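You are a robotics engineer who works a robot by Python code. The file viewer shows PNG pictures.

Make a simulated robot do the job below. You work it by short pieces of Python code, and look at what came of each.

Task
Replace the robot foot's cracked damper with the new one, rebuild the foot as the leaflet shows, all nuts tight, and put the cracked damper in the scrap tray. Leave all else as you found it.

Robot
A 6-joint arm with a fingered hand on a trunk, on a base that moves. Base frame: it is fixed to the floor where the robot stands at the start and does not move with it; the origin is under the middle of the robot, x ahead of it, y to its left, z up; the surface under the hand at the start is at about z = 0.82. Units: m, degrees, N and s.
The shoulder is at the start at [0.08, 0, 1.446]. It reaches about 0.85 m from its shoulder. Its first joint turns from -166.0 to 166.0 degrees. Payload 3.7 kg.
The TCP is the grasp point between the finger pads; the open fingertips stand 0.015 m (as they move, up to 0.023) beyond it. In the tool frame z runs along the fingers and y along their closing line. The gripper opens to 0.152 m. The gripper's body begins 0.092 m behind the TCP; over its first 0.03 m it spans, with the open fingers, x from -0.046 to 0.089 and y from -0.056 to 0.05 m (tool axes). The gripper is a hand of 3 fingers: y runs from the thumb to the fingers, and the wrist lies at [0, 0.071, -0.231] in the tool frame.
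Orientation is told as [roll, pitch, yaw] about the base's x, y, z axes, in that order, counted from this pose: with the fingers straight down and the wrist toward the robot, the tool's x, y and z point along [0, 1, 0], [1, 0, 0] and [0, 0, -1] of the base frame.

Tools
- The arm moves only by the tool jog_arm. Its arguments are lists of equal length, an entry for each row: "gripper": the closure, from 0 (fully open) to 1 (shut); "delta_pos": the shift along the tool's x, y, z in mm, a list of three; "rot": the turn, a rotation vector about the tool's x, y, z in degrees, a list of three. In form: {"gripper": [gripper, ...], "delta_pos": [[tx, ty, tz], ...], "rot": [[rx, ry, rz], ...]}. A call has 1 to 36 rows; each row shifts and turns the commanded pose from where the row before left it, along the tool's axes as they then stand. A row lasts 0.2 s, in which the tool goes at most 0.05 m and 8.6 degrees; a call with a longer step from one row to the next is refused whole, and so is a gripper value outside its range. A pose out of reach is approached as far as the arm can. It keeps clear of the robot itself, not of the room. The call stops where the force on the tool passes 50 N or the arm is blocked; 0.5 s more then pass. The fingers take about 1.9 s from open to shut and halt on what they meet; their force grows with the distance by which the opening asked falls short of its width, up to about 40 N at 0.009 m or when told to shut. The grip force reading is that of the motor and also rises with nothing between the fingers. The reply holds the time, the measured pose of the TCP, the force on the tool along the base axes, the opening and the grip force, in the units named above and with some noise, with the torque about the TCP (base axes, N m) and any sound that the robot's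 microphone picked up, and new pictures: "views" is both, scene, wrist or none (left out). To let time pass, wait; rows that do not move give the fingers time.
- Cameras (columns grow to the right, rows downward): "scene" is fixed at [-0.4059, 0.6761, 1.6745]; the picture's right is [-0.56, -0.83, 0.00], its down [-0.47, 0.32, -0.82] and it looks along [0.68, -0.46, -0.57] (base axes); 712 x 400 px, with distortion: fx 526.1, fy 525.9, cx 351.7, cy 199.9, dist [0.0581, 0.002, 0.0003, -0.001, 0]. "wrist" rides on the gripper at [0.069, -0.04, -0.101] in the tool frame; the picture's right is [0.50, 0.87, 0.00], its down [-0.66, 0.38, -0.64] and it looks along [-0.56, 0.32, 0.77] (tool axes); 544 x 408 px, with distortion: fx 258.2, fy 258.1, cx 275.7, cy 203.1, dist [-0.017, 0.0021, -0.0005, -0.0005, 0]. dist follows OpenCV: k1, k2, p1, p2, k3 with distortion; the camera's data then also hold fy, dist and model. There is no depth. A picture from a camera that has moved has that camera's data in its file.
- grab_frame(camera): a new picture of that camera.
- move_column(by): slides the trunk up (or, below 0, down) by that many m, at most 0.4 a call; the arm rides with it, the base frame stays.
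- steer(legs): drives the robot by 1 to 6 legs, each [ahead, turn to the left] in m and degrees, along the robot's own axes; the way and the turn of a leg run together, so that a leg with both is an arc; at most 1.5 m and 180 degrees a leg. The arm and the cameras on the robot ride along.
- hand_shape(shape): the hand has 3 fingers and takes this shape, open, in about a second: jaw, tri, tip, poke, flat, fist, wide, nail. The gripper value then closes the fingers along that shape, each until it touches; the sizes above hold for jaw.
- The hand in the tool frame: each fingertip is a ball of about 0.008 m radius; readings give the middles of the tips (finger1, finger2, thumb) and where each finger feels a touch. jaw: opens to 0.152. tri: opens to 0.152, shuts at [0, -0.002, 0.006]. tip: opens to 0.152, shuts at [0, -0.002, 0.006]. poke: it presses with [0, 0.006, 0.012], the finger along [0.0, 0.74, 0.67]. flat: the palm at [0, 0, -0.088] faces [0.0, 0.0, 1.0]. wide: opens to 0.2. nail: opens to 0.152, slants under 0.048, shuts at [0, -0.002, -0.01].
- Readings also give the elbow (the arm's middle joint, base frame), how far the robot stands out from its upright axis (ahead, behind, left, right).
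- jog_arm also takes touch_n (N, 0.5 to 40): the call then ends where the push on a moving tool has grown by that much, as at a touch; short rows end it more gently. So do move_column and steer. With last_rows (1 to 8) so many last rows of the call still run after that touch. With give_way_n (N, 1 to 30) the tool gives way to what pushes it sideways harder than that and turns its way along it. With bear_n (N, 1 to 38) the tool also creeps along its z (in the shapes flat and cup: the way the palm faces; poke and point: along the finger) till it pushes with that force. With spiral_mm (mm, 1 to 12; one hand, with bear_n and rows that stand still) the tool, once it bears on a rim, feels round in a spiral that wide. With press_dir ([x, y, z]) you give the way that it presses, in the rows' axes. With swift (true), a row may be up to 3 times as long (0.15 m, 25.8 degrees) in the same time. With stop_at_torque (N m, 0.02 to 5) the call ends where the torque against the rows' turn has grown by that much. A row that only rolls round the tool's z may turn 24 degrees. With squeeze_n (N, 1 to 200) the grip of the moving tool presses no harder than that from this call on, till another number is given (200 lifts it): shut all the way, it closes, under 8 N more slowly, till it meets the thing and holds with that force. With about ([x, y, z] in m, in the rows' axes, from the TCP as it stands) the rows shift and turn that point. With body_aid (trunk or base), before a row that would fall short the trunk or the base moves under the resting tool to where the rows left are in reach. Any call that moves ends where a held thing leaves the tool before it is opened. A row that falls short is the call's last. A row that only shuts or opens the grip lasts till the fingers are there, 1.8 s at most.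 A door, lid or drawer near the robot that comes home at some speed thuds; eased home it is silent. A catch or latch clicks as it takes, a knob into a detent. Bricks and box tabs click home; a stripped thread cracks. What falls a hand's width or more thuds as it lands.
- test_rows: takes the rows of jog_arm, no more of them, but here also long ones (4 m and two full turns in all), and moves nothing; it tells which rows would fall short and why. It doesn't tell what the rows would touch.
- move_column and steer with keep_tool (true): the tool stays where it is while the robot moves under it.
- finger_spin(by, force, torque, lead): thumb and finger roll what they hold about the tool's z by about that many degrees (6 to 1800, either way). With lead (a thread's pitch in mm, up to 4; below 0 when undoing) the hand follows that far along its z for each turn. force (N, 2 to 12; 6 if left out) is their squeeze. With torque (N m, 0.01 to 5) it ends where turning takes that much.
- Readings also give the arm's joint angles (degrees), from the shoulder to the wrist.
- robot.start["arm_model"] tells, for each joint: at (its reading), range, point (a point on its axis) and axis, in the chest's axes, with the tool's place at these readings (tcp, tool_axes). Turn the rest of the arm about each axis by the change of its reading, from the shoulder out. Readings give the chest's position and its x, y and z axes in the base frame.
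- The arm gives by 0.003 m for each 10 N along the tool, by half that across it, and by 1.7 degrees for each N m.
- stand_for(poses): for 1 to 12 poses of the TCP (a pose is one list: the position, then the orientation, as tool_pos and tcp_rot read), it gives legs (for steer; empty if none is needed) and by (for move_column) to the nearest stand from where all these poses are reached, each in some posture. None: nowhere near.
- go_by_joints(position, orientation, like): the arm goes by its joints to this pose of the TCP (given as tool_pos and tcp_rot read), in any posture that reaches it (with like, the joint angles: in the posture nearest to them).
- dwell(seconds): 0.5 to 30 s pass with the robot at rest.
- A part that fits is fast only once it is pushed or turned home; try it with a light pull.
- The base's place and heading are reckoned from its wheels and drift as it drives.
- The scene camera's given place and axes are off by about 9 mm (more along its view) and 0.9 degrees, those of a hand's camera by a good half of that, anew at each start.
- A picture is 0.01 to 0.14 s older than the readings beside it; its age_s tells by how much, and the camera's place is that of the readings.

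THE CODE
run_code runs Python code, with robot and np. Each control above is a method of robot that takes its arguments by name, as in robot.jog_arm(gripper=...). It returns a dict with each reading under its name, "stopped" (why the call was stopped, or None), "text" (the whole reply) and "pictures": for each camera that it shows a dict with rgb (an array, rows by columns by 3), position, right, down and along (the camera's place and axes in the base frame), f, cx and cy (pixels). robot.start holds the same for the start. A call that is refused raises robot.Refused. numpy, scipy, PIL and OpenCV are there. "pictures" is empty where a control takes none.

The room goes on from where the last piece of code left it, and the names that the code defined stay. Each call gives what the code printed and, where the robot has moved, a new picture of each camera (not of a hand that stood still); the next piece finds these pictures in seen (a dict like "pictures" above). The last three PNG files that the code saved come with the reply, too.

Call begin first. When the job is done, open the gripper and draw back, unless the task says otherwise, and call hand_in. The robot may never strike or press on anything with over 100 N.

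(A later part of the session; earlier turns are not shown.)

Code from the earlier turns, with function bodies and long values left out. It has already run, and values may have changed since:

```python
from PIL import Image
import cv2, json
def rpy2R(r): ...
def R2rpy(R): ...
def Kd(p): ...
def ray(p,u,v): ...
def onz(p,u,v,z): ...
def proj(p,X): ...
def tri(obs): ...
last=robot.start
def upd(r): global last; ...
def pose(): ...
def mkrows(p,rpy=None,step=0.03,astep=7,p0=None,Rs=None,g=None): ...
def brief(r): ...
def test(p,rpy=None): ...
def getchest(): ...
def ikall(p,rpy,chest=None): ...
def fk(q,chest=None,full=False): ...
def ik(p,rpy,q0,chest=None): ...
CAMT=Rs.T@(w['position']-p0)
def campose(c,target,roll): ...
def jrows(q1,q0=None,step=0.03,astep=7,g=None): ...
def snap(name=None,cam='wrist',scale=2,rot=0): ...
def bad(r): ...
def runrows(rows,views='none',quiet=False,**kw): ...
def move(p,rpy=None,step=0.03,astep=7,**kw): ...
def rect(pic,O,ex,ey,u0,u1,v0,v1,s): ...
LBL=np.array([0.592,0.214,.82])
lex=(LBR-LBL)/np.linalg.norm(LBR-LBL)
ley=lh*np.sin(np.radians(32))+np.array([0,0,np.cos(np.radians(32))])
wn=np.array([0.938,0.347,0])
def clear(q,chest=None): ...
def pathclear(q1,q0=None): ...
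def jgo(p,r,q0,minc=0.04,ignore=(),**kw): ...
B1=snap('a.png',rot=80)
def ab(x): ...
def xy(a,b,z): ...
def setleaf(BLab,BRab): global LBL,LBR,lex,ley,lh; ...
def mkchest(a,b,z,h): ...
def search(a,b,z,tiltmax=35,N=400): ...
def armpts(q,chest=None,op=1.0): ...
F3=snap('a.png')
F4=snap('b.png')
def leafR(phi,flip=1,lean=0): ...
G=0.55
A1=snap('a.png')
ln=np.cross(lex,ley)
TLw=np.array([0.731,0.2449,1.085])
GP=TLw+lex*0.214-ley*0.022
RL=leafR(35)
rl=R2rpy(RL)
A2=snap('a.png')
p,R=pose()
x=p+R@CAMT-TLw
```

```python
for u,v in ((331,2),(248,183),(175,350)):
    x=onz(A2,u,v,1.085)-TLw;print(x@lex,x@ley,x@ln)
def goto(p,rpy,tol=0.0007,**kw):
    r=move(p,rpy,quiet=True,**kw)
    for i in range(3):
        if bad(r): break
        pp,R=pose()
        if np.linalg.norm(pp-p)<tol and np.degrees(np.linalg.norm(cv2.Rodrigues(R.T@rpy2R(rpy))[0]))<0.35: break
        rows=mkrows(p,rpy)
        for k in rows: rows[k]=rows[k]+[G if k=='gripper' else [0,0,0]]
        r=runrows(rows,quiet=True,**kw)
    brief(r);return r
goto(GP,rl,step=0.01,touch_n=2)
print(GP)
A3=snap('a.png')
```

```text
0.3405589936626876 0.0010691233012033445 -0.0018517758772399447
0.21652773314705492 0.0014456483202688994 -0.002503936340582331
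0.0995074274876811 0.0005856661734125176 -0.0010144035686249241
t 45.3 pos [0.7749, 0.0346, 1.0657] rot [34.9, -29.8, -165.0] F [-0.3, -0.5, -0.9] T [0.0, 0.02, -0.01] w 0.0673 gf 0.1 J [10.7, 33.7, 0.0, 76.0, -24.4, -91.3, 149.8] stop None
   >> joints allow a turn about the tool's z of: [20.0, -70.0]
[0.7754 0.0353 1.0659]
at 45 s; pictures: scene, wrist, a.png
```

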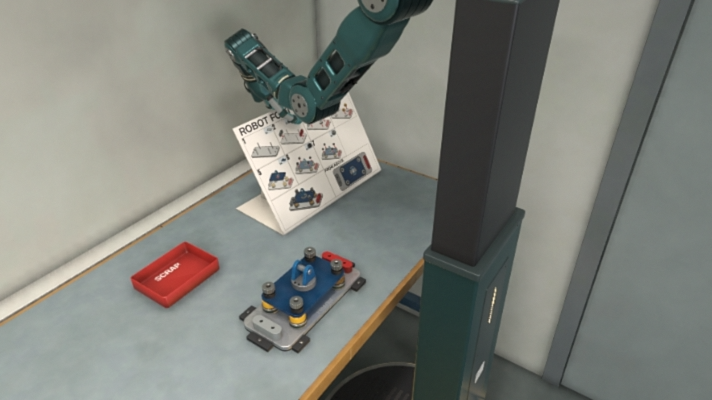

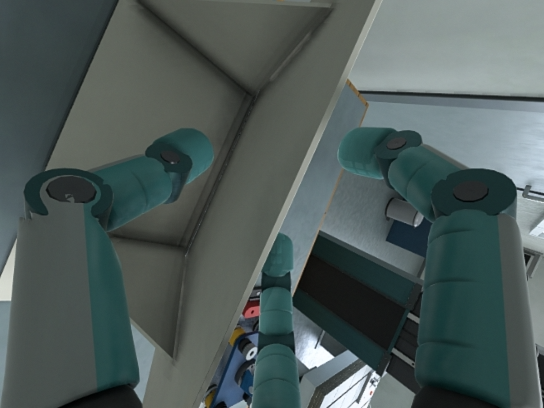

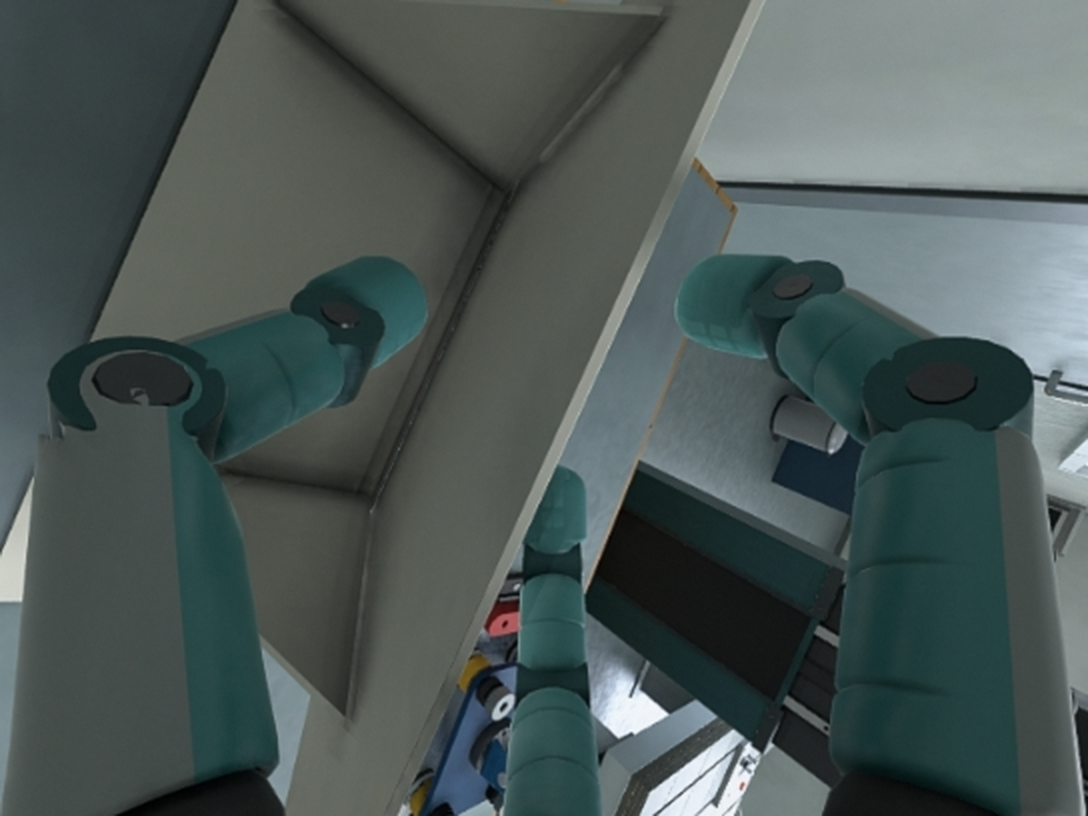

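```python
def grip(g,n=1,extra=2,**kw):
    global G
    gs=list(np.linspace(G,g,n+1)[1:])+[g]*extra;G=g
    r=upd(robot.jog_arm(gripper=[float(x) for x in gs],delta_pos=[[0,0,0]]*len(gs),rot=[[0,0,0]]*len(gs),views='none',**kw));brief(r);return r
r0=upd(robot.dwell(seconds=1));print(r0['force'],r0['ft_torque'])
grip(0.85,3);grip(1.0,3,squeeze_n=35)
print(last['fingertips'])
PGRIP=pose()
move(PGRIP[0]+[0,0,0.015],step=0.004)
r=upd(robot.dwell(seconds=1));print(r['force'],r['ft_torque'])
A4=snap('a.png');snap('b.png',cam='scene');
```

```text
[-0.3, -0.2, 0.7] [0.02, 0.0, -0.03]
t 49.0 pos [0.7751, 0.0348, 1.0656] rot [34.9, -29.8, -164.9] F [0.0, 0.3, 0.2] T [0.02, -0.01, 0.01] w 0.0225 gf 0.0 J [10.6, 33.7, 0.0, 75.9, -24.4, -91.3, 149.8] stop None
   >> mean force: [-0.19, -0.04, -0.25]
   >> joints allow a turn about the tool's z of: [20.0, -70.0]
t 50.8 pos [0.7748, 0.0347, 1.0654] rot [35.0, -30.0, -165.1] F [0.5, 0.3, 0.8] T [-0.05, 0.07, -0.02] w 0.0156 gf 35.3 J [10.6, 33.9, 0.0, 75.5, -24.6, -91.3, 149.9] stop None
   >> mean force: [-0.14, 0.03, -0.09]
   >> touch: [-, -, [0.0003, -0.0061, 0.0031]]
   >> joints allow a turn about the tool's z of: [20.0, -70.0]
[[0.0048, 0.0032, 0.0021], [-0.0048, 0.0032, 0.0008], [0.0, -0.0096, 0.0035]]
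t 52.1 pos [0.7757, 0.0357, 1.0831] rot [34.9, -29.7, -165.0] F [0.3, -0.6, -2.6] T [0.03, -0.1, -0.01] w 0.0156 gf 34.9 J [10.7, 34.3, 0.0, 78.3, -24.5, -94.0, 148.6] stop None
   >> touch: [-, -, [0.0, -0.0062, 0.0027]]
   >> joints allow a turn about the tool's z of: [20.0, -60.0]
[-0.1, -0.2, -4.1] [0.05, -0.04, 0.03]
at 53 s; pictures: scene, wrist, a.png, b.png
```

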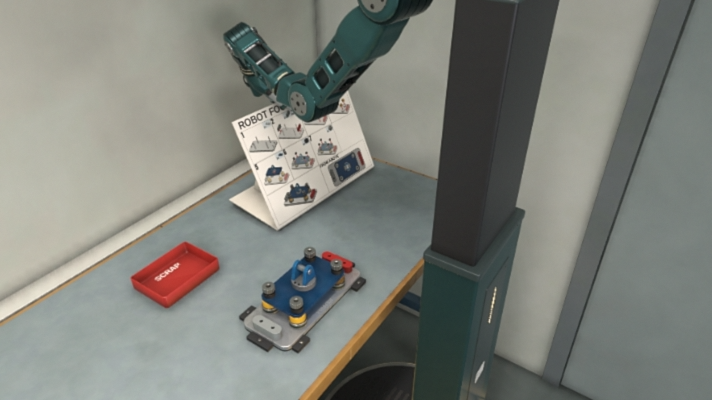

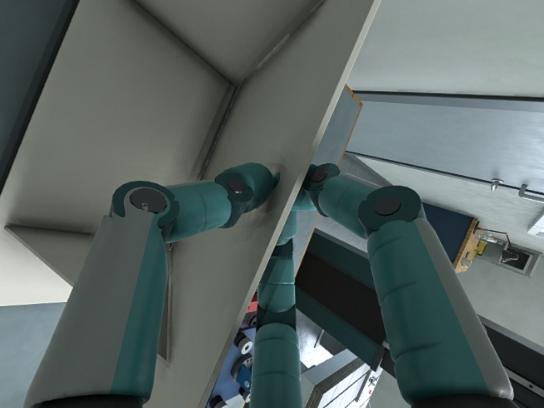

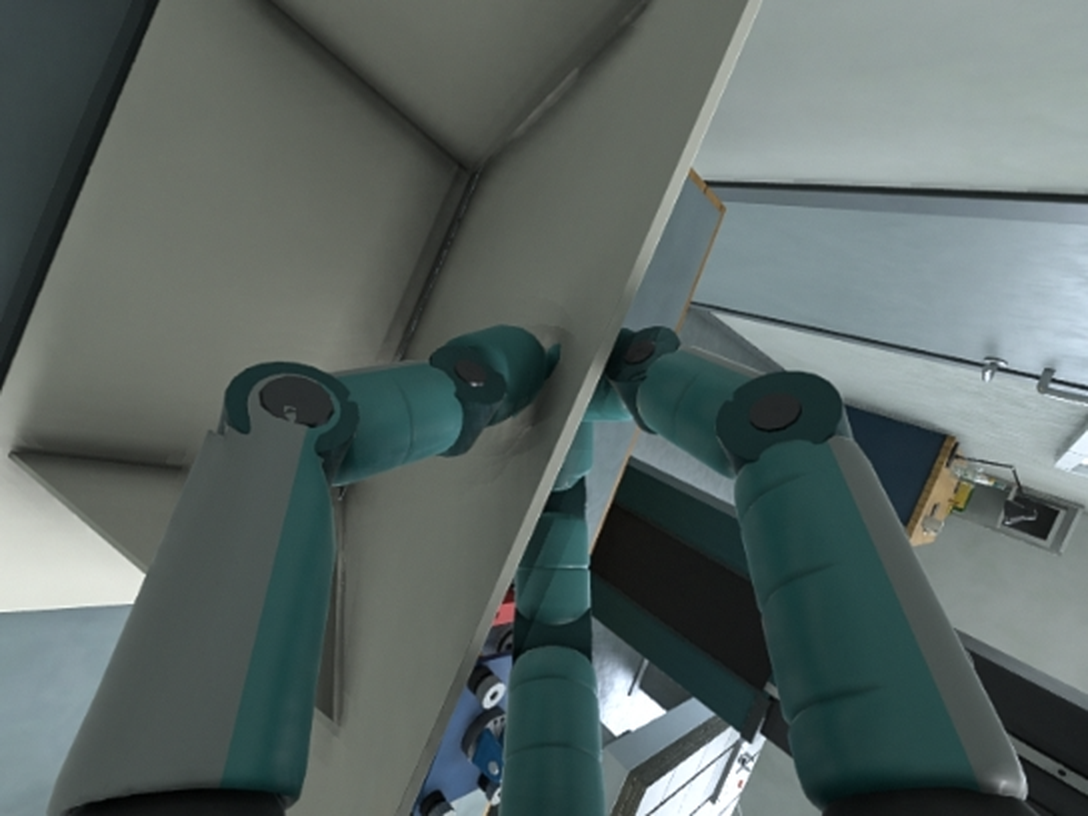

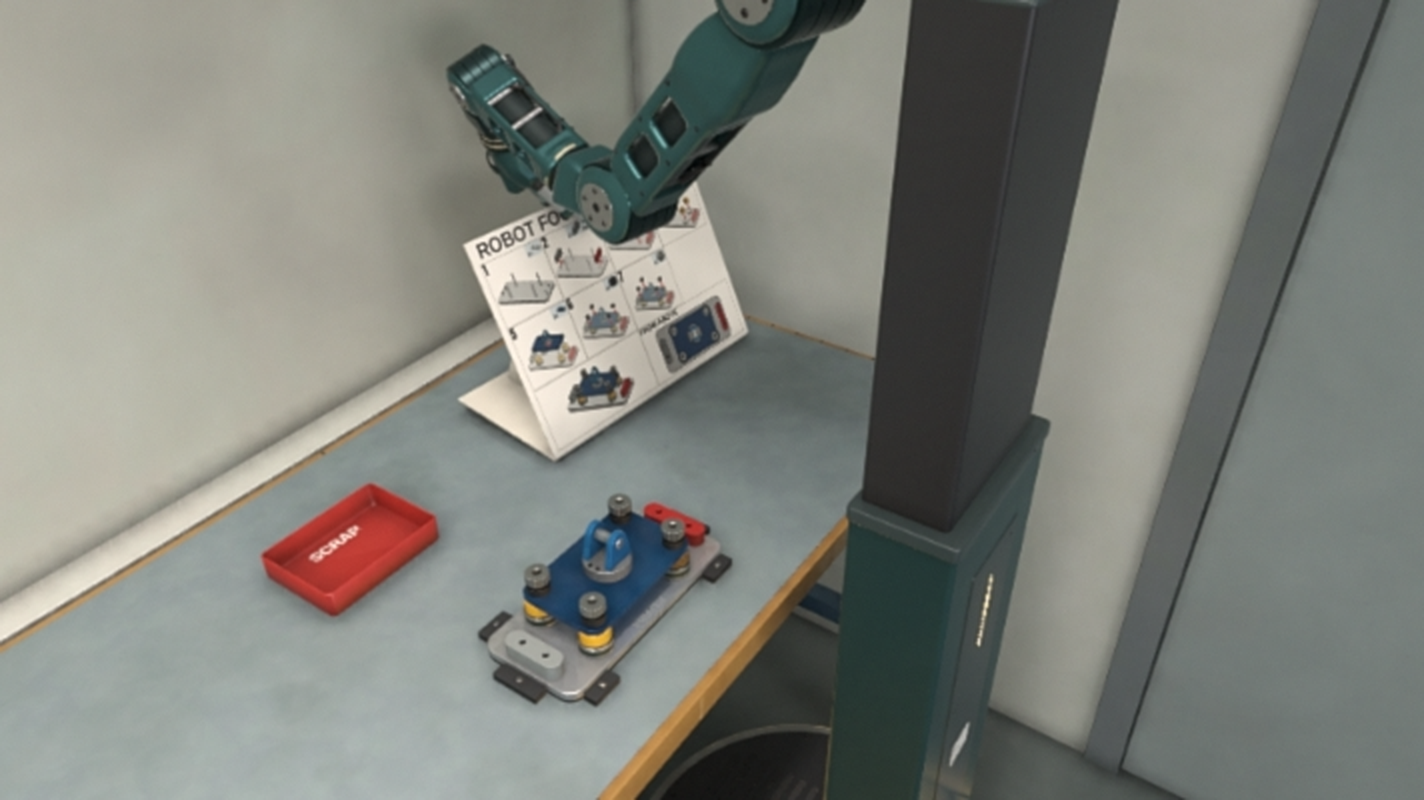

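```python
move(PGRIP[0]+[0,0,0.035]-wn*0.01,step=0.004)
move(PGRIP[0]+[0,0,0.05]-wn*0.04,step=0.005)
r=upd(robot.dwell(seconds=1.5));print(r['force'],r['ft_torque'])
A4=snap('a.png');s5=snap('b.png',cam='scene');
```

```text
t 54.7 pos [0.7649, 0.0304, 1.0984] rot [34.9, -29.7, -165.0] F [1.0, 0.6, -2.4] T [0.03, -0.08, -0.02] w 0.0156 gf 35.1 J [10.9, 33.3, 0.0, 84.0, -24.6, -98.0, 146.4] stop None
   >> touch: [-, -, [-0.0002, -0.0061, 0.0032]]
   >> joints allow a turn about the tool's z of: [30.0, -40.0]
t 56.4 pos [0.7371, 0.021, 1.1171] rot [34.9, -29.7, -165.0] F [-0.9, 0.1, -3.8] T [0.03, -0.07, 0.03] w 0.0156 gf 35.2 J [11.7, 29.9, 0.0, 94.6, -25.0, -104.3, 142.8] stop None
   >> touch: [-, -, [0.0002, -0.0057, 0.002]]
   >> joints allow a turn about the tool's z of: [30.0, -20.0]
[0.6, 0.2, -2.4] [0.02, -0.11, 0.01]
at 58 s; pictures: scene, wrist, a.png, b.png
```

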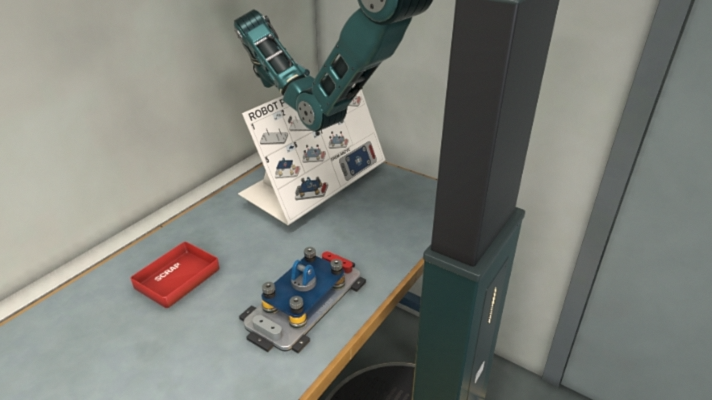

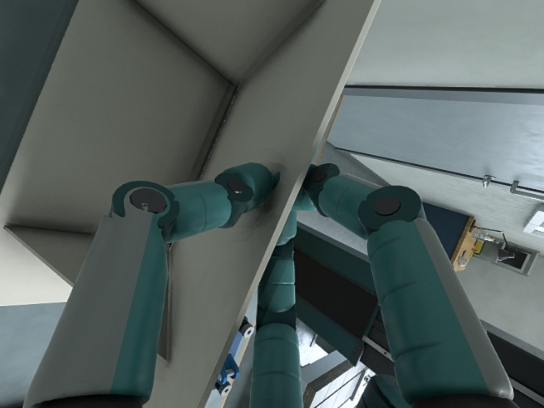

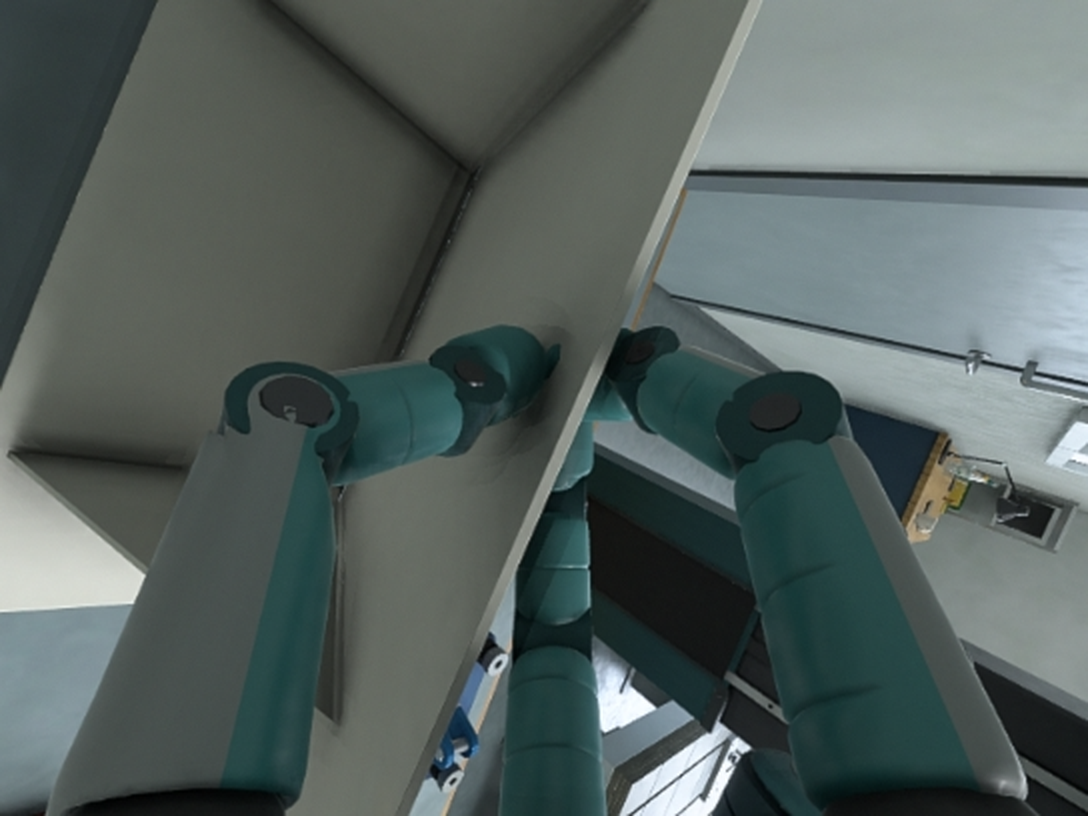

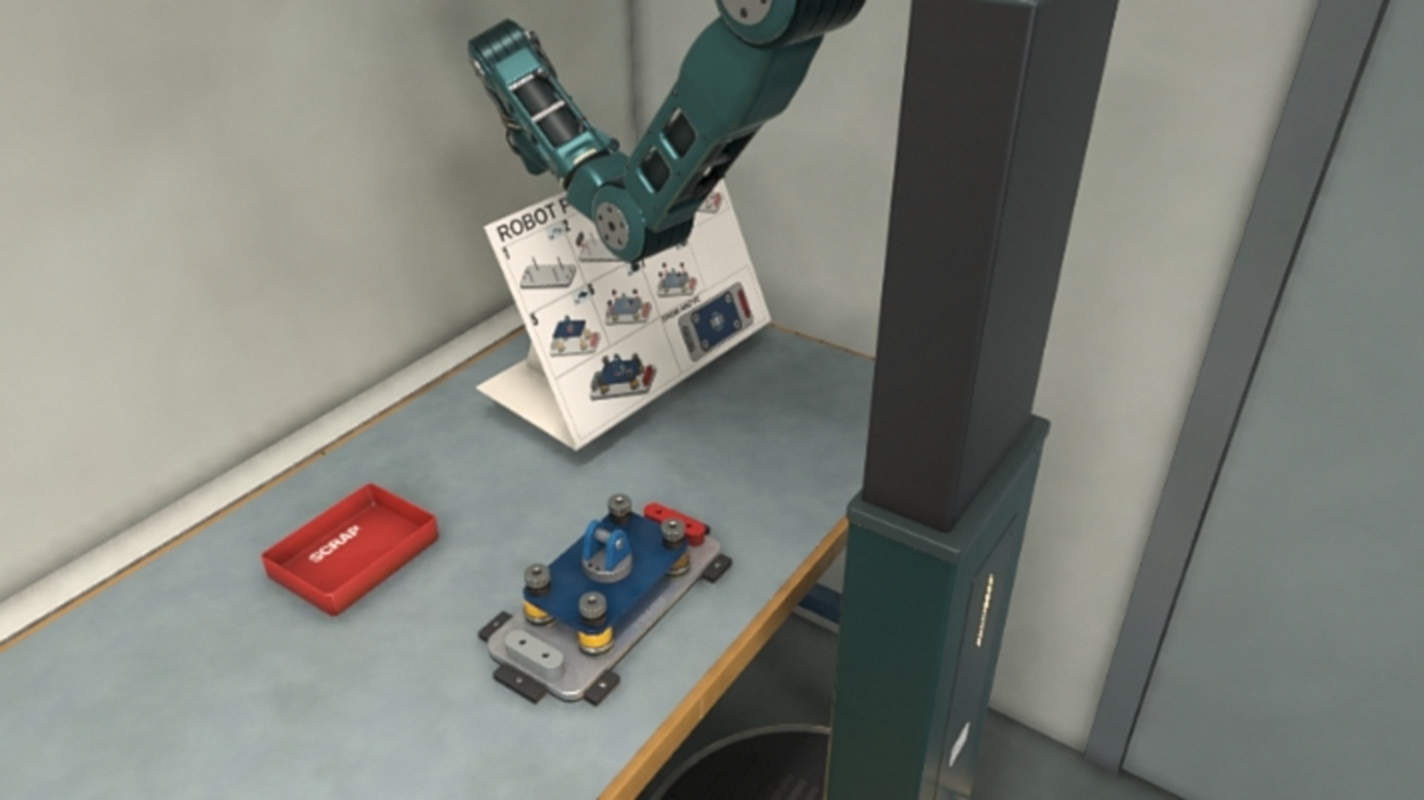

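```python
for u,v in ((377,155),(370,187),(176,156),(184,189),(367,136),(366,122)): print(ab(onz(F3,u,v,.826)))
for u,v in ((180,41),(206,103),(199,152)): print(ab(onz(F4,u,v,.826)))
p,R=pose();print(ab(p),ab(PGRIP[0]))
rl2=rl+[0,0,5.4]
move(xy(ab(p)[0]+0.01,-0.277,p[2]),rl2,step=0.006,astep=1)
brief(upd(robot.steer(legs=[[-0.12,0]])));print(last['robot x, y, heading'],ab(pose()[0]))
snap('b.png',cam='scene');
```

```text
[ 0.4581 -0.0222  0.826 ]
[ 0.3958 -0.0254  0.826 ]
[0.4581 0.293  0.826 ]
[0.3934 0.2956 0.826 ]
[0.4901 0.0006 0.826 ]
[0.5117 0.0068 0.826 ]
[ 0.4596 -0.0218  0.826 ]
[ 0.4011 -0.0209  0.826 ]
[0.3496 0.0122 0.826 ]
[ 0.6992 -0.2361  1.117 ] [ 0.7388 -0.2363  1.0654]
t 59.8 pos [0.7613, -0.0141, 1.1164] rot [34.7, -30.1, -159.7] F [-0.3, -0.5, -2.5] T [0.02, -0.12, 0.01] w 0.0156 gf 34.5 J [16.4, 31.2, 0.0, 91.9, -21.0, -100.3, 135.2] stop None
   >> touch: [-, -, [-0.0008, -0.0063, 0.003]]
   >> joints allow a turn about the tool's z of: [40.0, -30.0]
t 61.2 pos [0.6513, -0.0572, 1.1132] rot [34.9, -30.3, -159.9] F [1.1, 0.7, -3.2] T [0.0, -0.08, -0.02] w 0.0156 gf 34.7 J [16.4, 31.2, 0.0, 92.0, -21.0, -100.2, 135.2] stop None
   >> touch: [-, -, [-0.0005, -0.0056, 0.0028]]
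[0.1115, 0.02, 20.1] [ 0.5911 -0.2797  1.1132]
at 61 s; pictures: scene, wrist, b.png
```

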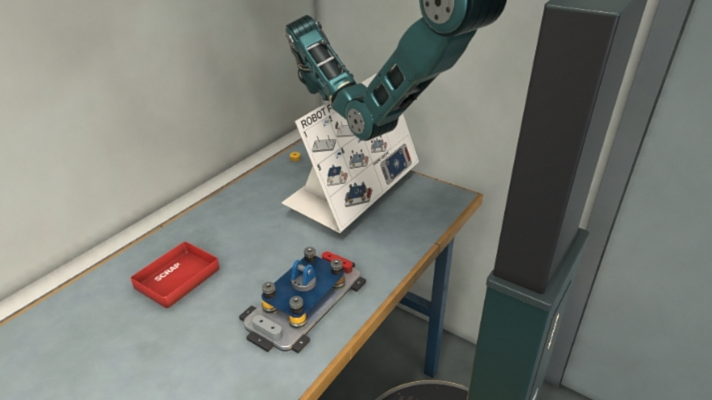

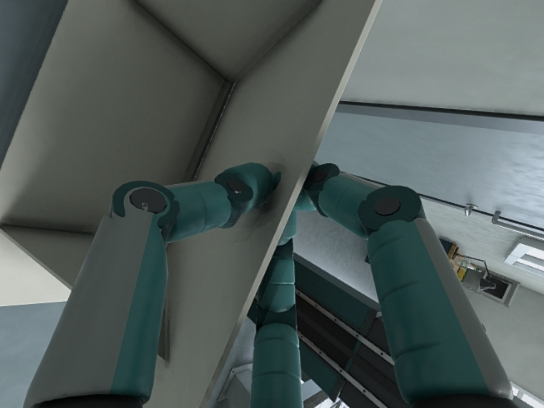

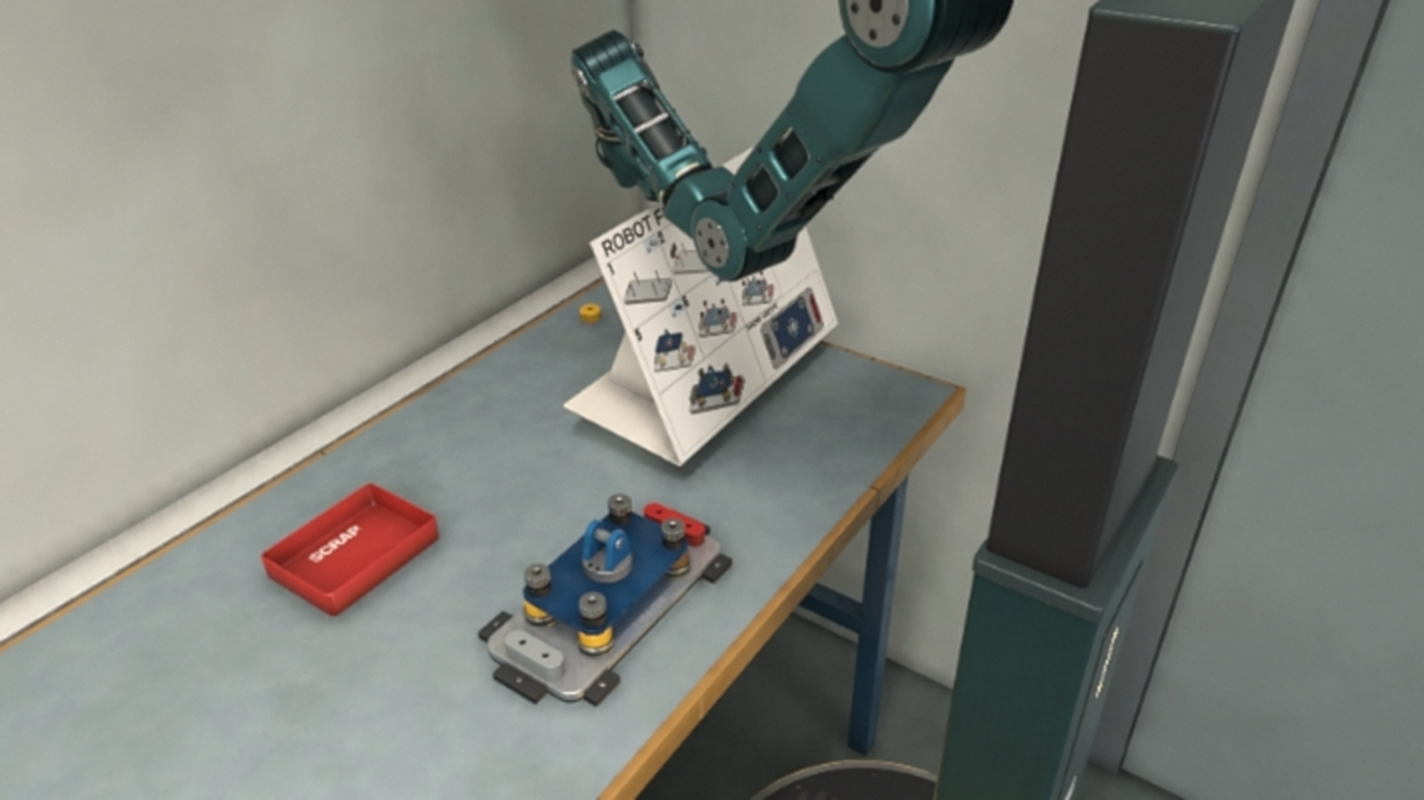

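```python
brief(upd(robot.steer(legs=[[-0.13,0]])));print(last['robot x, y, heading'],ab(pose()[0]))
p,R=pose()
rl3=rl2+[0,-6,0]
move(xy(0.462,-0.272,1.085),rl3,step=0.006,astep=1)
snap('a.png',cam='scene');
move(xy(0.462,-0.272,1.058),rl3,step=0.002,touch_n=2.5)
r=upd(robot.dwell(seconds=1));print(r['force'],r['ft_torque'])
snap('b.png',cam='scene');
```

```text
t 62.9 pos [0.5261, -0.1004, 1.1174] rot [35.0, -30.0, -159.6] F [-1.0, 0.3, -1.6] T [0.02, -0.05, 0.02] w 0.0156 gf 35.1 J [16.4, 31.2, 0.0, 92.0, -21.1, -100.3, 135.2] stop None
   >> touch: [-, -, [-0.0008, -0.0055, 0.0024]]
[-0.0063, -0.0255, 20.7] [ 0.4586 -0.2767  1.1174]
t 65.4 pos [0.5298, -0.0956, 1.0823] rot [35.1, -36.1, -159.9] F [0.0, 0.6, -3.1] T [0.03, -0.11, 0.01] w 0.0156 gf 34.9 J [15.0, 32.2, 0.0, 81.4, -23.0, -96.8, 137.2] stop None
   >> touch: [-, -, [0.0001, -0.0055, 0.0027]]
   >> joints allow a turn about the tool's z of: [30.0, -40.0]
t 68.2 pos [0.5284, -0.0936, 1.0667] rot [35.1, -36.1, -159.9] F [0.2, 0.9, -2.7] T [0.06, -0.07, 0.0] w 0.0156 gf 35.1 J [14.8, 31.3, 0.0, 79.3, -22.9, -94.1, 138.5] stop stopped in row 11: the force on the tool changed by as much as was asked; the commanded pose now lies on the row's line, as far along as the tool got
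   >> touch: [-, -, [-0.0002, -0.0063, 0.003]]
   >> joints allow a turn about the tool's z of: [30.0, -50.0]
   >> stopped in row 11: the force on the tool changed by as much as was asked; the commanded pose now lies on the row's line, as far along as the tool got
[-0.6, 0.3, -2.9] [0.05, -0.05, 0.02]
at 69 s; pictures: scene, wrist, a.png, b.png
```

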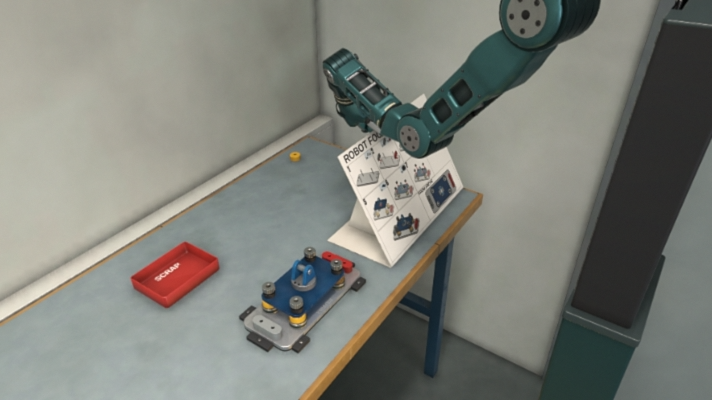

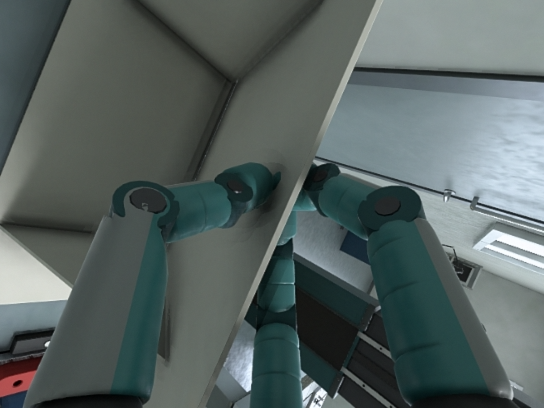

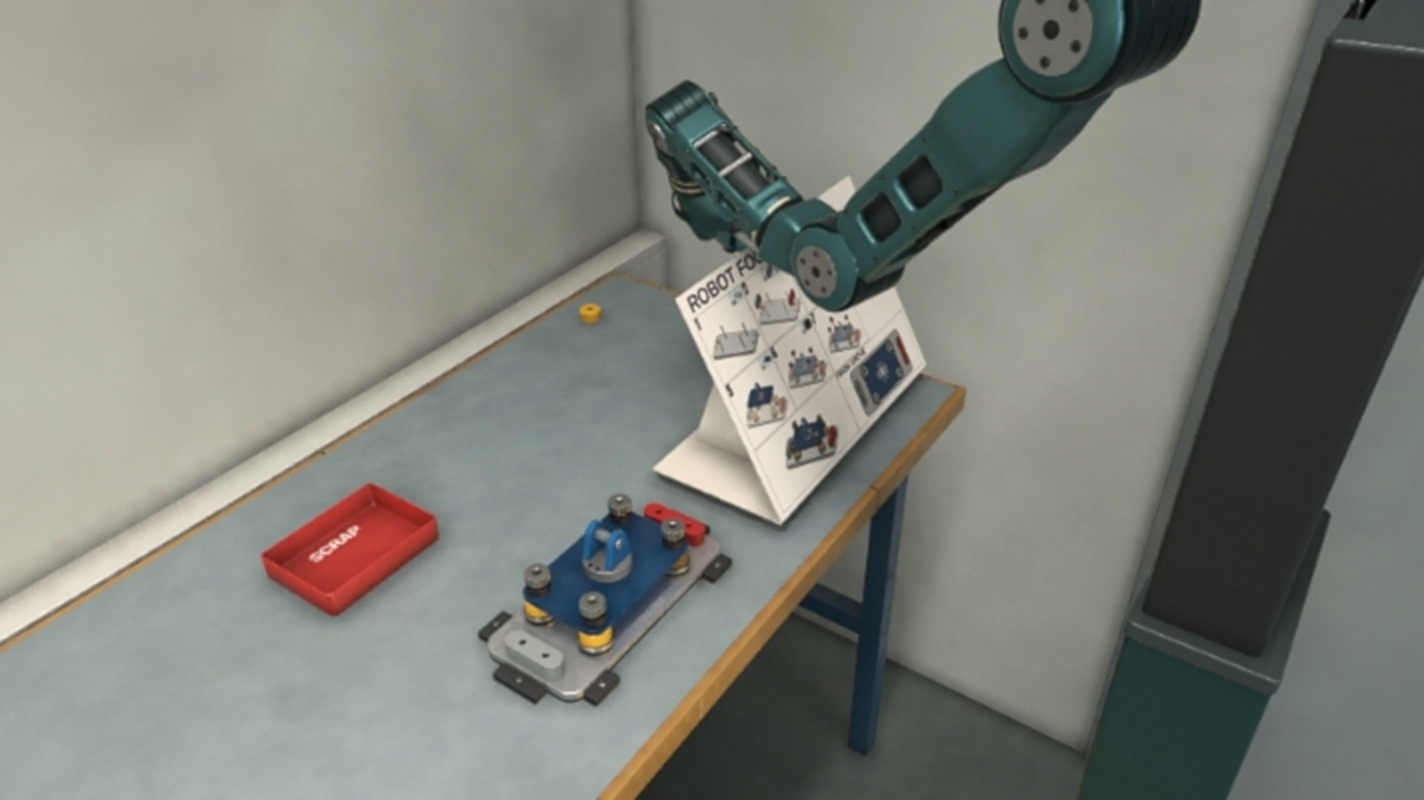

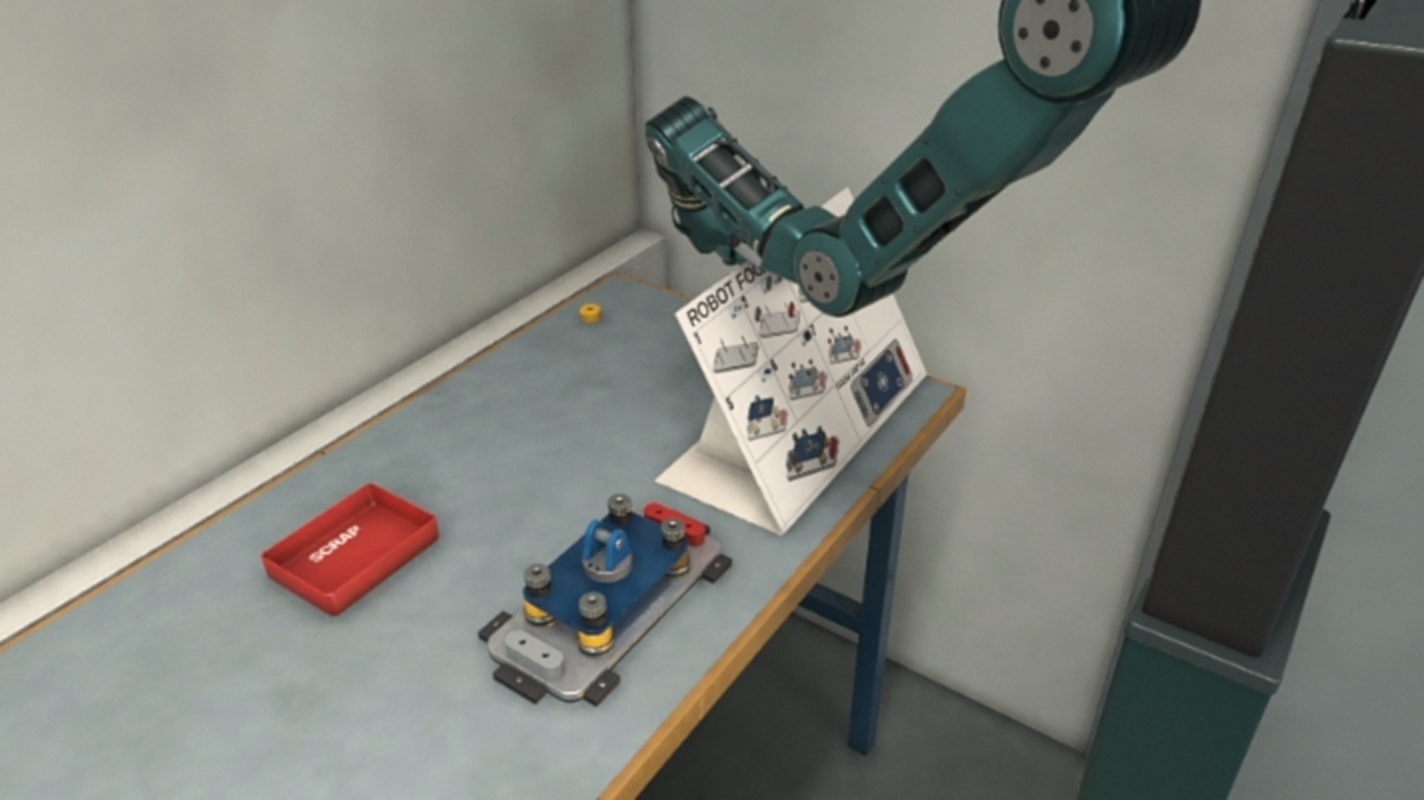

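```python
p,R=pose()
move(p+[0,0,-0.0015],rl3)
PPARK=pose()
grip(0.9,3);grip(0.6,3)
setleaf((0.322,-0.057),(0.322,-0.487));ln=np.cross(lex,ley)
move(PPARK[0]+ley*0.10,rl2,step=0.015)
P1=snap('a.png');s6=snap('b.png',cam='scene');
print(ab(onz(s6,391,267,.82)),ab(onz(s6,328,240,.82)),ab(onz(s6,464,187,.82)))
```

```text
t 69.5 pos [0.5283, -0.0936, 1.0666] rot [35.2, -36.0, -159.9] F [0.7, -0.5, -0.8] T [-0.01, -0.09, 0.01] w 0.0156 gf 34.8 J [14.8, 31.2, 0.0, 79.3, -23.0, -94.0, 138.5] stop None
   >> touch: [-, -, [-0.0004, -0.006, 0.0033]]
   >> joints allow a turn about the tool's z of: [30.0, -50.0]
t 71.0 pos [0.5276, -0.0933, 1.0661] rot [34.8, -36.0, -159.7] F [-1.0, 0.5, 3.6] T [0.01, -0.03, 0.01] w 0.015 gf 0.1 J [14.9, 31.4, 0.0, 79.2, -22.7, -94.1, 138.5] stop None
   >> mean force: [-0.53, 0.16, 2.42]
   >> touch: [[0.0047, 0.0003, 0.0023], -, [-0.0011, -0.006, 0.0043]]
   >> joints allow a turn about the tool's z of: [30.0, -50.0]
t 73.4 pos [0.5282, -0.0943, 1.0646] rot [34.7, -36.1, -159.5] F [0.4, -0.1, -0.3] T [0.01, -0.02, 0.01] w 0.0612 gf 0.0 J [14.9, 31.3, 0.0, 79.1, -22.6, -94.0, 138.5] stop None
   >> mean force: [-0.22, 0.16, 0.48]
   >> joints allow a turn about the tool's z of: [30.0, -50.0]
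t 75.2 pos [0.5751, -0.0752, 1.1539] rot [35.1, -30.1, -159.8] F [0.0, 0.3, 0.4] T [0.02, 0.01, 0.01] w 0.0612 gf 0.1 J [13.9, 41.6, 0.0, 80.6, -22.1, -100.0, 137.4] stop None
   >> joints allow a turn about the tool's z of: [40.0, -30.0]
[ 0.3357 -0.0601  0.82  ] [ 0.5234 -0.0535  0.82  ] [ 0.3486 -0.4879  0.82  ]
at 75 s; pictures: scene, wrist, a.png, b.png
```

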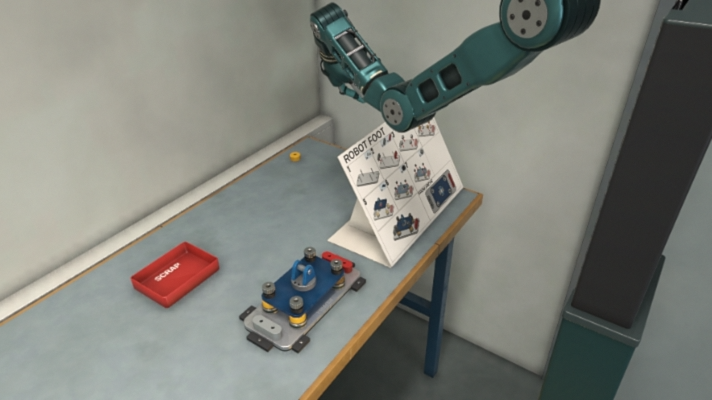

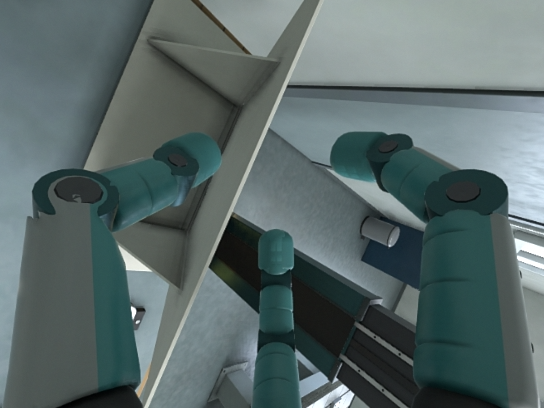

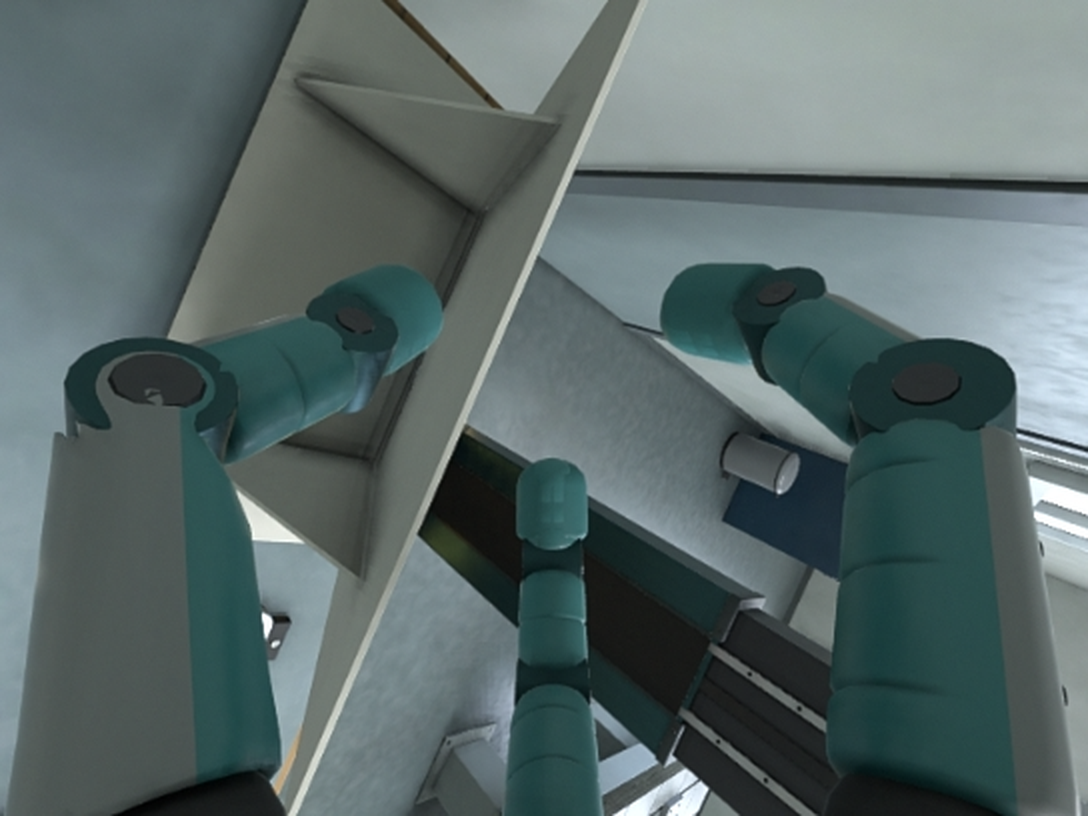

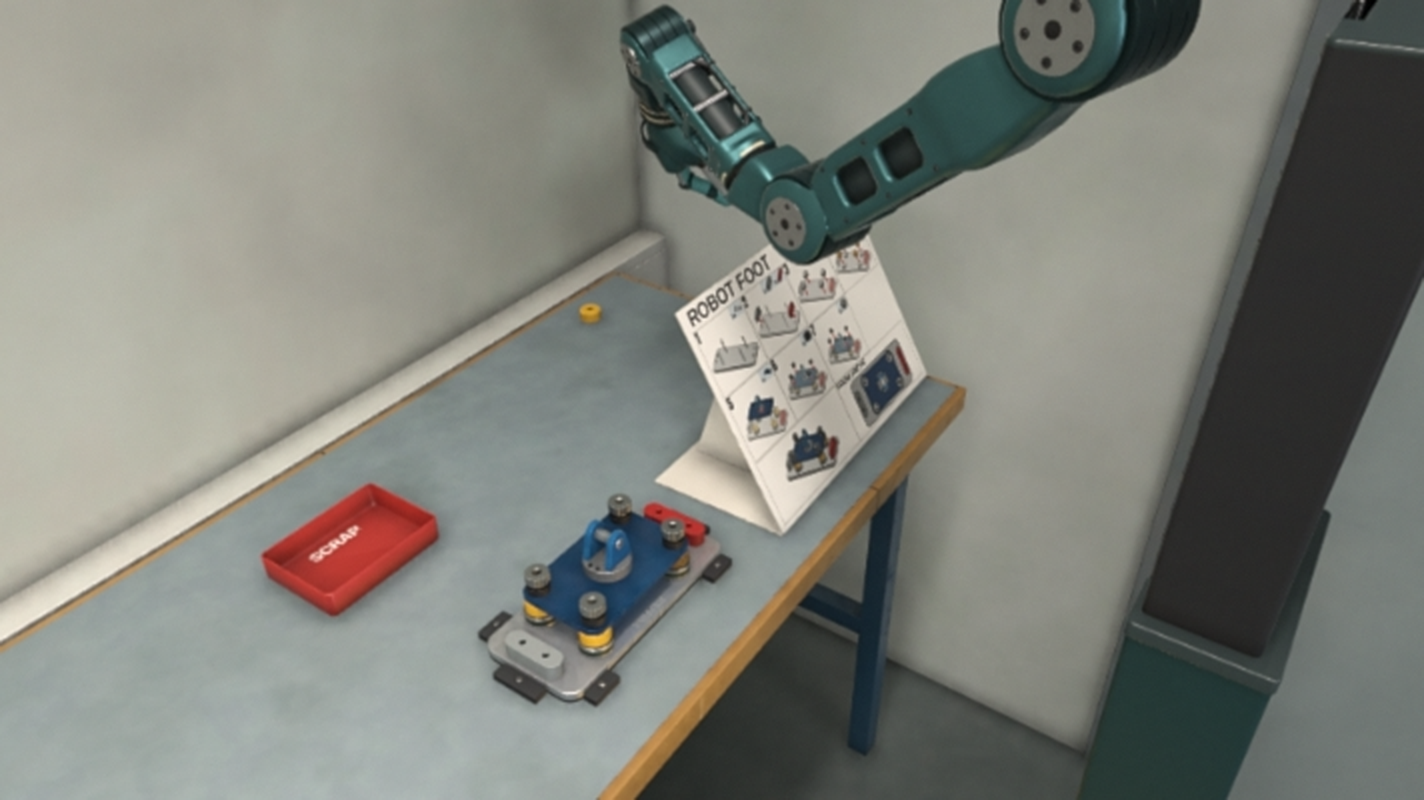

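```python
setleaf((0.328,-0.062),(0.338,-0.492));ln=np.cross(lex,ley)
DN=np.array([0.918,-0.023,0.835])
for a in (0.27,0.30):
 for z in (1.40,1.36,1.32):
  ch=mkchest(a,-0.022,z,20.3)
  for yaw in range(-180,180,30):
    for q0 in ([30,50,0,20,30,-60,90],[30,50,0,20,-30,-60,-90]):
        q,e=ik(DN,[0,0,yaw],q0,ch)
        if e<1e-3:
            c=clear(q,ch);q2,e2=ik(DN+[0,0,.1],[0,0,yaw],q,ch)
            print(a,z,yaw,np.round(q),round(c['leaf'],3),round(c['wall'],3),np.round(q2),e2<1e-3,round(clear(q2,ch)['leaf'],3));break
```

```text
0.27 1.36 -180 [ 34.  49.   0.  27.  14. -38. 158.] 0.057 0.028 [ 34.  44.   0.  59.  10. -64. 165.] True 0.033
0.27 1.36 150 [  30.   51.    0.   23.  -21.  -38. -147.] 0.07 0.053 [  30.   45.    0.   58.  -14.  -65. -158.] True 0.042
0.27 1.32 -180 [ 34.  45.   0.  45.  11. -51. 162.] 0.004 0.028 [ 34.  46.   0.  65.   9. -72. 167.] True 0.009
0.27 1.32 -150 [ 37.  52.   0.  30.  34. -57. 120.] 0.033 0.024 [ 37.  50.   0.  56.  29. -78. 134.] True 0.023
0.27 1.32 120 [  27.   57.    0.   19.  -38.  -56. -110.] 0.07 0.042 [  27.   51.    0.   53.  -32.  -80. -128.] True 0.046
0.27 1.32 150 [  30.   45.    0.   44.  -16.  -52. -154.] 0.014 0.053 [  30.   46.    0.   64.  -14.  -72. -160.] True 0.017
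0.3 1.4 -180 [ 36.  44.   0.  27.  18. -34. 153.] 0.078 0.028 [ 36.  38.   0.  62.  11. -62. 163.] True 0.044
0.3 1.4 150 [  32.   45.    0.   26.  -21.  -34. -148.] 0.09 0.053 [  32.   38.    0.   62.  -13.  -62. -159.] True 0.053
0.3 1.36 -180 [ 36.  39.   0.  47.  13. -48. 159.] 0.026 0.028 [ 36.  39.   0.  69.  11. -70. 164.] True 0.026
0.3 1.36 -150 [ 39.  46.   0.  33.  36. -56. 117.] 0.053 0.024 [ 39.  43.   0.  61.  30. -77. 131.] True 0.039
0.3 1.36 120 [  28.   48.    0.   30.  -37.  -57. -113.] 0.076 0.042 [  28.   44.    0.   60.  -31.  -78. -129.] True 0.058
0.3 1.36 150 [  32.   39.    0.   47.  -16.  -49. -155.] 0.033 0.053 [  32.   39.    0.   69.  -13.  -70. -161.] True 0.032
0.3 1.32 -180 [ 36.  38.   0.  58.  12. -58. 162.] -0.003 0.028 [ 36.  41.   0.  74.  10. -77. 166.] True 0.009
0.3 1.32 -150 [ 39.  43.   0.  48.  32. -66. 124.] 0.011 0.024 [ 39.  45.   0.  67.  29. -84. 135.] True 0.018
0.3 1.32 120 [  28.   44.    0.   47.  -33.  -67. -121.] 0.032 0.042 [  28.   45.    0.   66.  -31.  -85. -132.] True 0.037
0.3 1.32 150 [  32.   38.    0.   58.  -14.  -58. -158.] 0.006 0.053 [  32.   41.    0.   74.  -12.  -77. -163.] True 0.018
at 75 s; pictures: none, as the robot has not moved
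```

```python
print(ab(getchest()[0]))
q,e=ik(xy(0.53,-0.30,1.17),[0,0,180],last['joint angles']);print(q,e,pathclear(q))
for a in np.arange(0,0.31,0.05): print(a,clear(q,mkchest(a,-0.022,1.475,20.5)))
ch=mkchest(0.30,-0.022,1.475,20.5)
for z in (1.17,1.1,1.05,1.0,0.96,0.93,0.91):
    q2,e=ik(np.r_[DN[:2],z],[0,0,180],q,ch);print(z,np.round(q2),e<1e-3,clear(q2,ch))
```

```text
[-0.0124 -0.0214  1.4746]
[ 32.8781  42.4844   0.      90.8369   7.9502 -93.9451 170.9945] 6.133660745554868e-05 {'leaf': np.float64(0.027), 'wall': np.float64(0.337), 'table': np.float64(0.277), 'foot': np.float64(0.281)}
0.0 {'leaf': np.float64(0.06317562044860654), 'wall': np.float64(0.3385309719833608), 'table': np.float64(0.3345228702448596), 'foot': np.float64(0.3153968777706459)}
0.05 {'leaf': np.float64(0.07003783262752171), 'wall': np.float64(0.2885183219833609), 'table': np.float64(0.3345228702448596), 'foot': np.float64(0.3058955492351182)}
0.1 {'leaf': np.float64(0.1016064491366755), 'wall': np.float64(0.2385056719833608), 'table': np.float64(0.3345228702448596), 'foot': np.float64(0.30289189722405824)}
0.15000000000000002 {'leaf': np.float64(0.09984647076304062), 'wall': np.float64(0.18849302198336082), 'table': np.float64(0.3345228702448596), 'foot': np.float64(0.3028918972240583)}
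0.2 {'leaf': np.float64(0.09441196122293438), 'wall': np.float64(0.13848037198336094), 'table': np.float64(0.3345228702448596), 'foot': np.float64(0.30289189722405824)}
0.25 {'leaf': np.float64(0.10472332844967616), 'wall': np.float64(0.08846772198336096), 'table': np.float64(0.3345228702448596), 'foot': np.float64(0.303636802183383)}
0.30000000000000004 {'leaf': np.float64(0.12821014243626802), 'wall': np.float64(0.03845507198336096), 'table': np.float64(0.3345228702448596), 'foot': np.float64(0.3102160681087365)}
1.17 [ 36.  47.   0.  81.  10. -89. 168.] True {'leaf': np.float64(0.14846077800340507), 'wall': np.float64(0.028126018309130203), 'table': np.float64(0.3340007676214488), 'foot': np.float64(0.3391227848456012)}
1.1 [ 36.  42.   0.  75.  10. -78. 166.] True {'leaf': np.float64(0.11855982236824475), 'wall': np.float64(0.02810657188522648), 'table': np.float64(0.2640004379424076), 'foot': np.float64(0.3087901664627723)}
1.05 [ 36.  39.   0.  69.  11. -70. 164.] True {'leaf': np.float64(0.10487033866615361), 'wall': np.float64(0.028116233322341262), 'table': np.float64(0.21400342306809084), 'foot': np.float64(0.2950807985075865)}
1.0 [ 36.  38.   0.  60.  11. -60. 162.] True {'leaf': np.float64(0.09927226248658577), 'wall': np.float64(0.028105929512002976), 'table': np.float64(0.16400047019832842), 'foot': np.float64(0.2895173698473427)}
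0.96 [ 36.  39.   0.  50.  13. -51. 160.] True {'leaf': np.float64(0.10304496491160775), 'wall': np.float64(0.02811511378871568), 'table': np.float64(0.1240058908894094), 'foot': np.float64(0.2932644159719408)}
0.93 [ 36.  41.   0.  39.  15. -42. 157.] True {'leaf': np.float64(0.11491291425872613), 'wall': np.float64(0.028108900189563364), 'table': np.float64(0.09400263563715162), 'foot': np.float64(0.3051268451763339)}
0.91 [ 36.  45.   0.  27.  18. -34. 153.] True {'leaf': np.float64(0.1351151884155622), 'wall': np.float64(0.02811877843501876), 'table': np.float64(0.07400975801128652), 'foot': np.float64(0.32553459120948686)}
at 75 s; pictures: none, as the robot has not moved
```

```python
p,R=pose()
move(xy(0.52,-0.29,1.20),rl2)
jgo(xy(0.53,-0.30,1.20),[0,0,175],last['joint angles'])
brief(upd(robot.steer(legs=[[0.25,0]])));print(last['robot x, y, heading'],ab(getchest()[0]),clear(np.array(last['joint angles'])))
D1=snap('a.png');snap('b.png',cam='scene');
```

```text
t 76.1 pos [0.5885, -0.0913, 1.1992] rot [34.7, -29.9, -159.5] F [-0.8, -0.6, 0.2] T [-0.01, 0.0, -0.02] w 0.0612 gf 0.1 J [16.0, 47.3, 0.0, 79.8, -21.3, -103.8, 134.2] stop None
   >> joints allow a turn about the tool's z of: [40.0, -20.0]
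Traceback (most recent call last):
  File "code41", line 4, in <module>
    jgo(xy(0.53,-0.30,1.20),[0,0,175],last['joint angles'])
    ~~~^^^^^^^^^^^^^^^^^^^^^^^^^^^^^^^^^^^^^^^^^^^^^^^^^^^^
  File "code19", line 4, in jgo
    assert e<2e-3,('ik',e,q)
           ^^^^^^
AssertionError: ('ik', np.float64(0.06318060877668541), array([ 32.1426,  45.5395,   0.    ,  92.1828,   4.316 , -97.9015, 172.    ]))
at 76 s; pictures: scene, wrist
```

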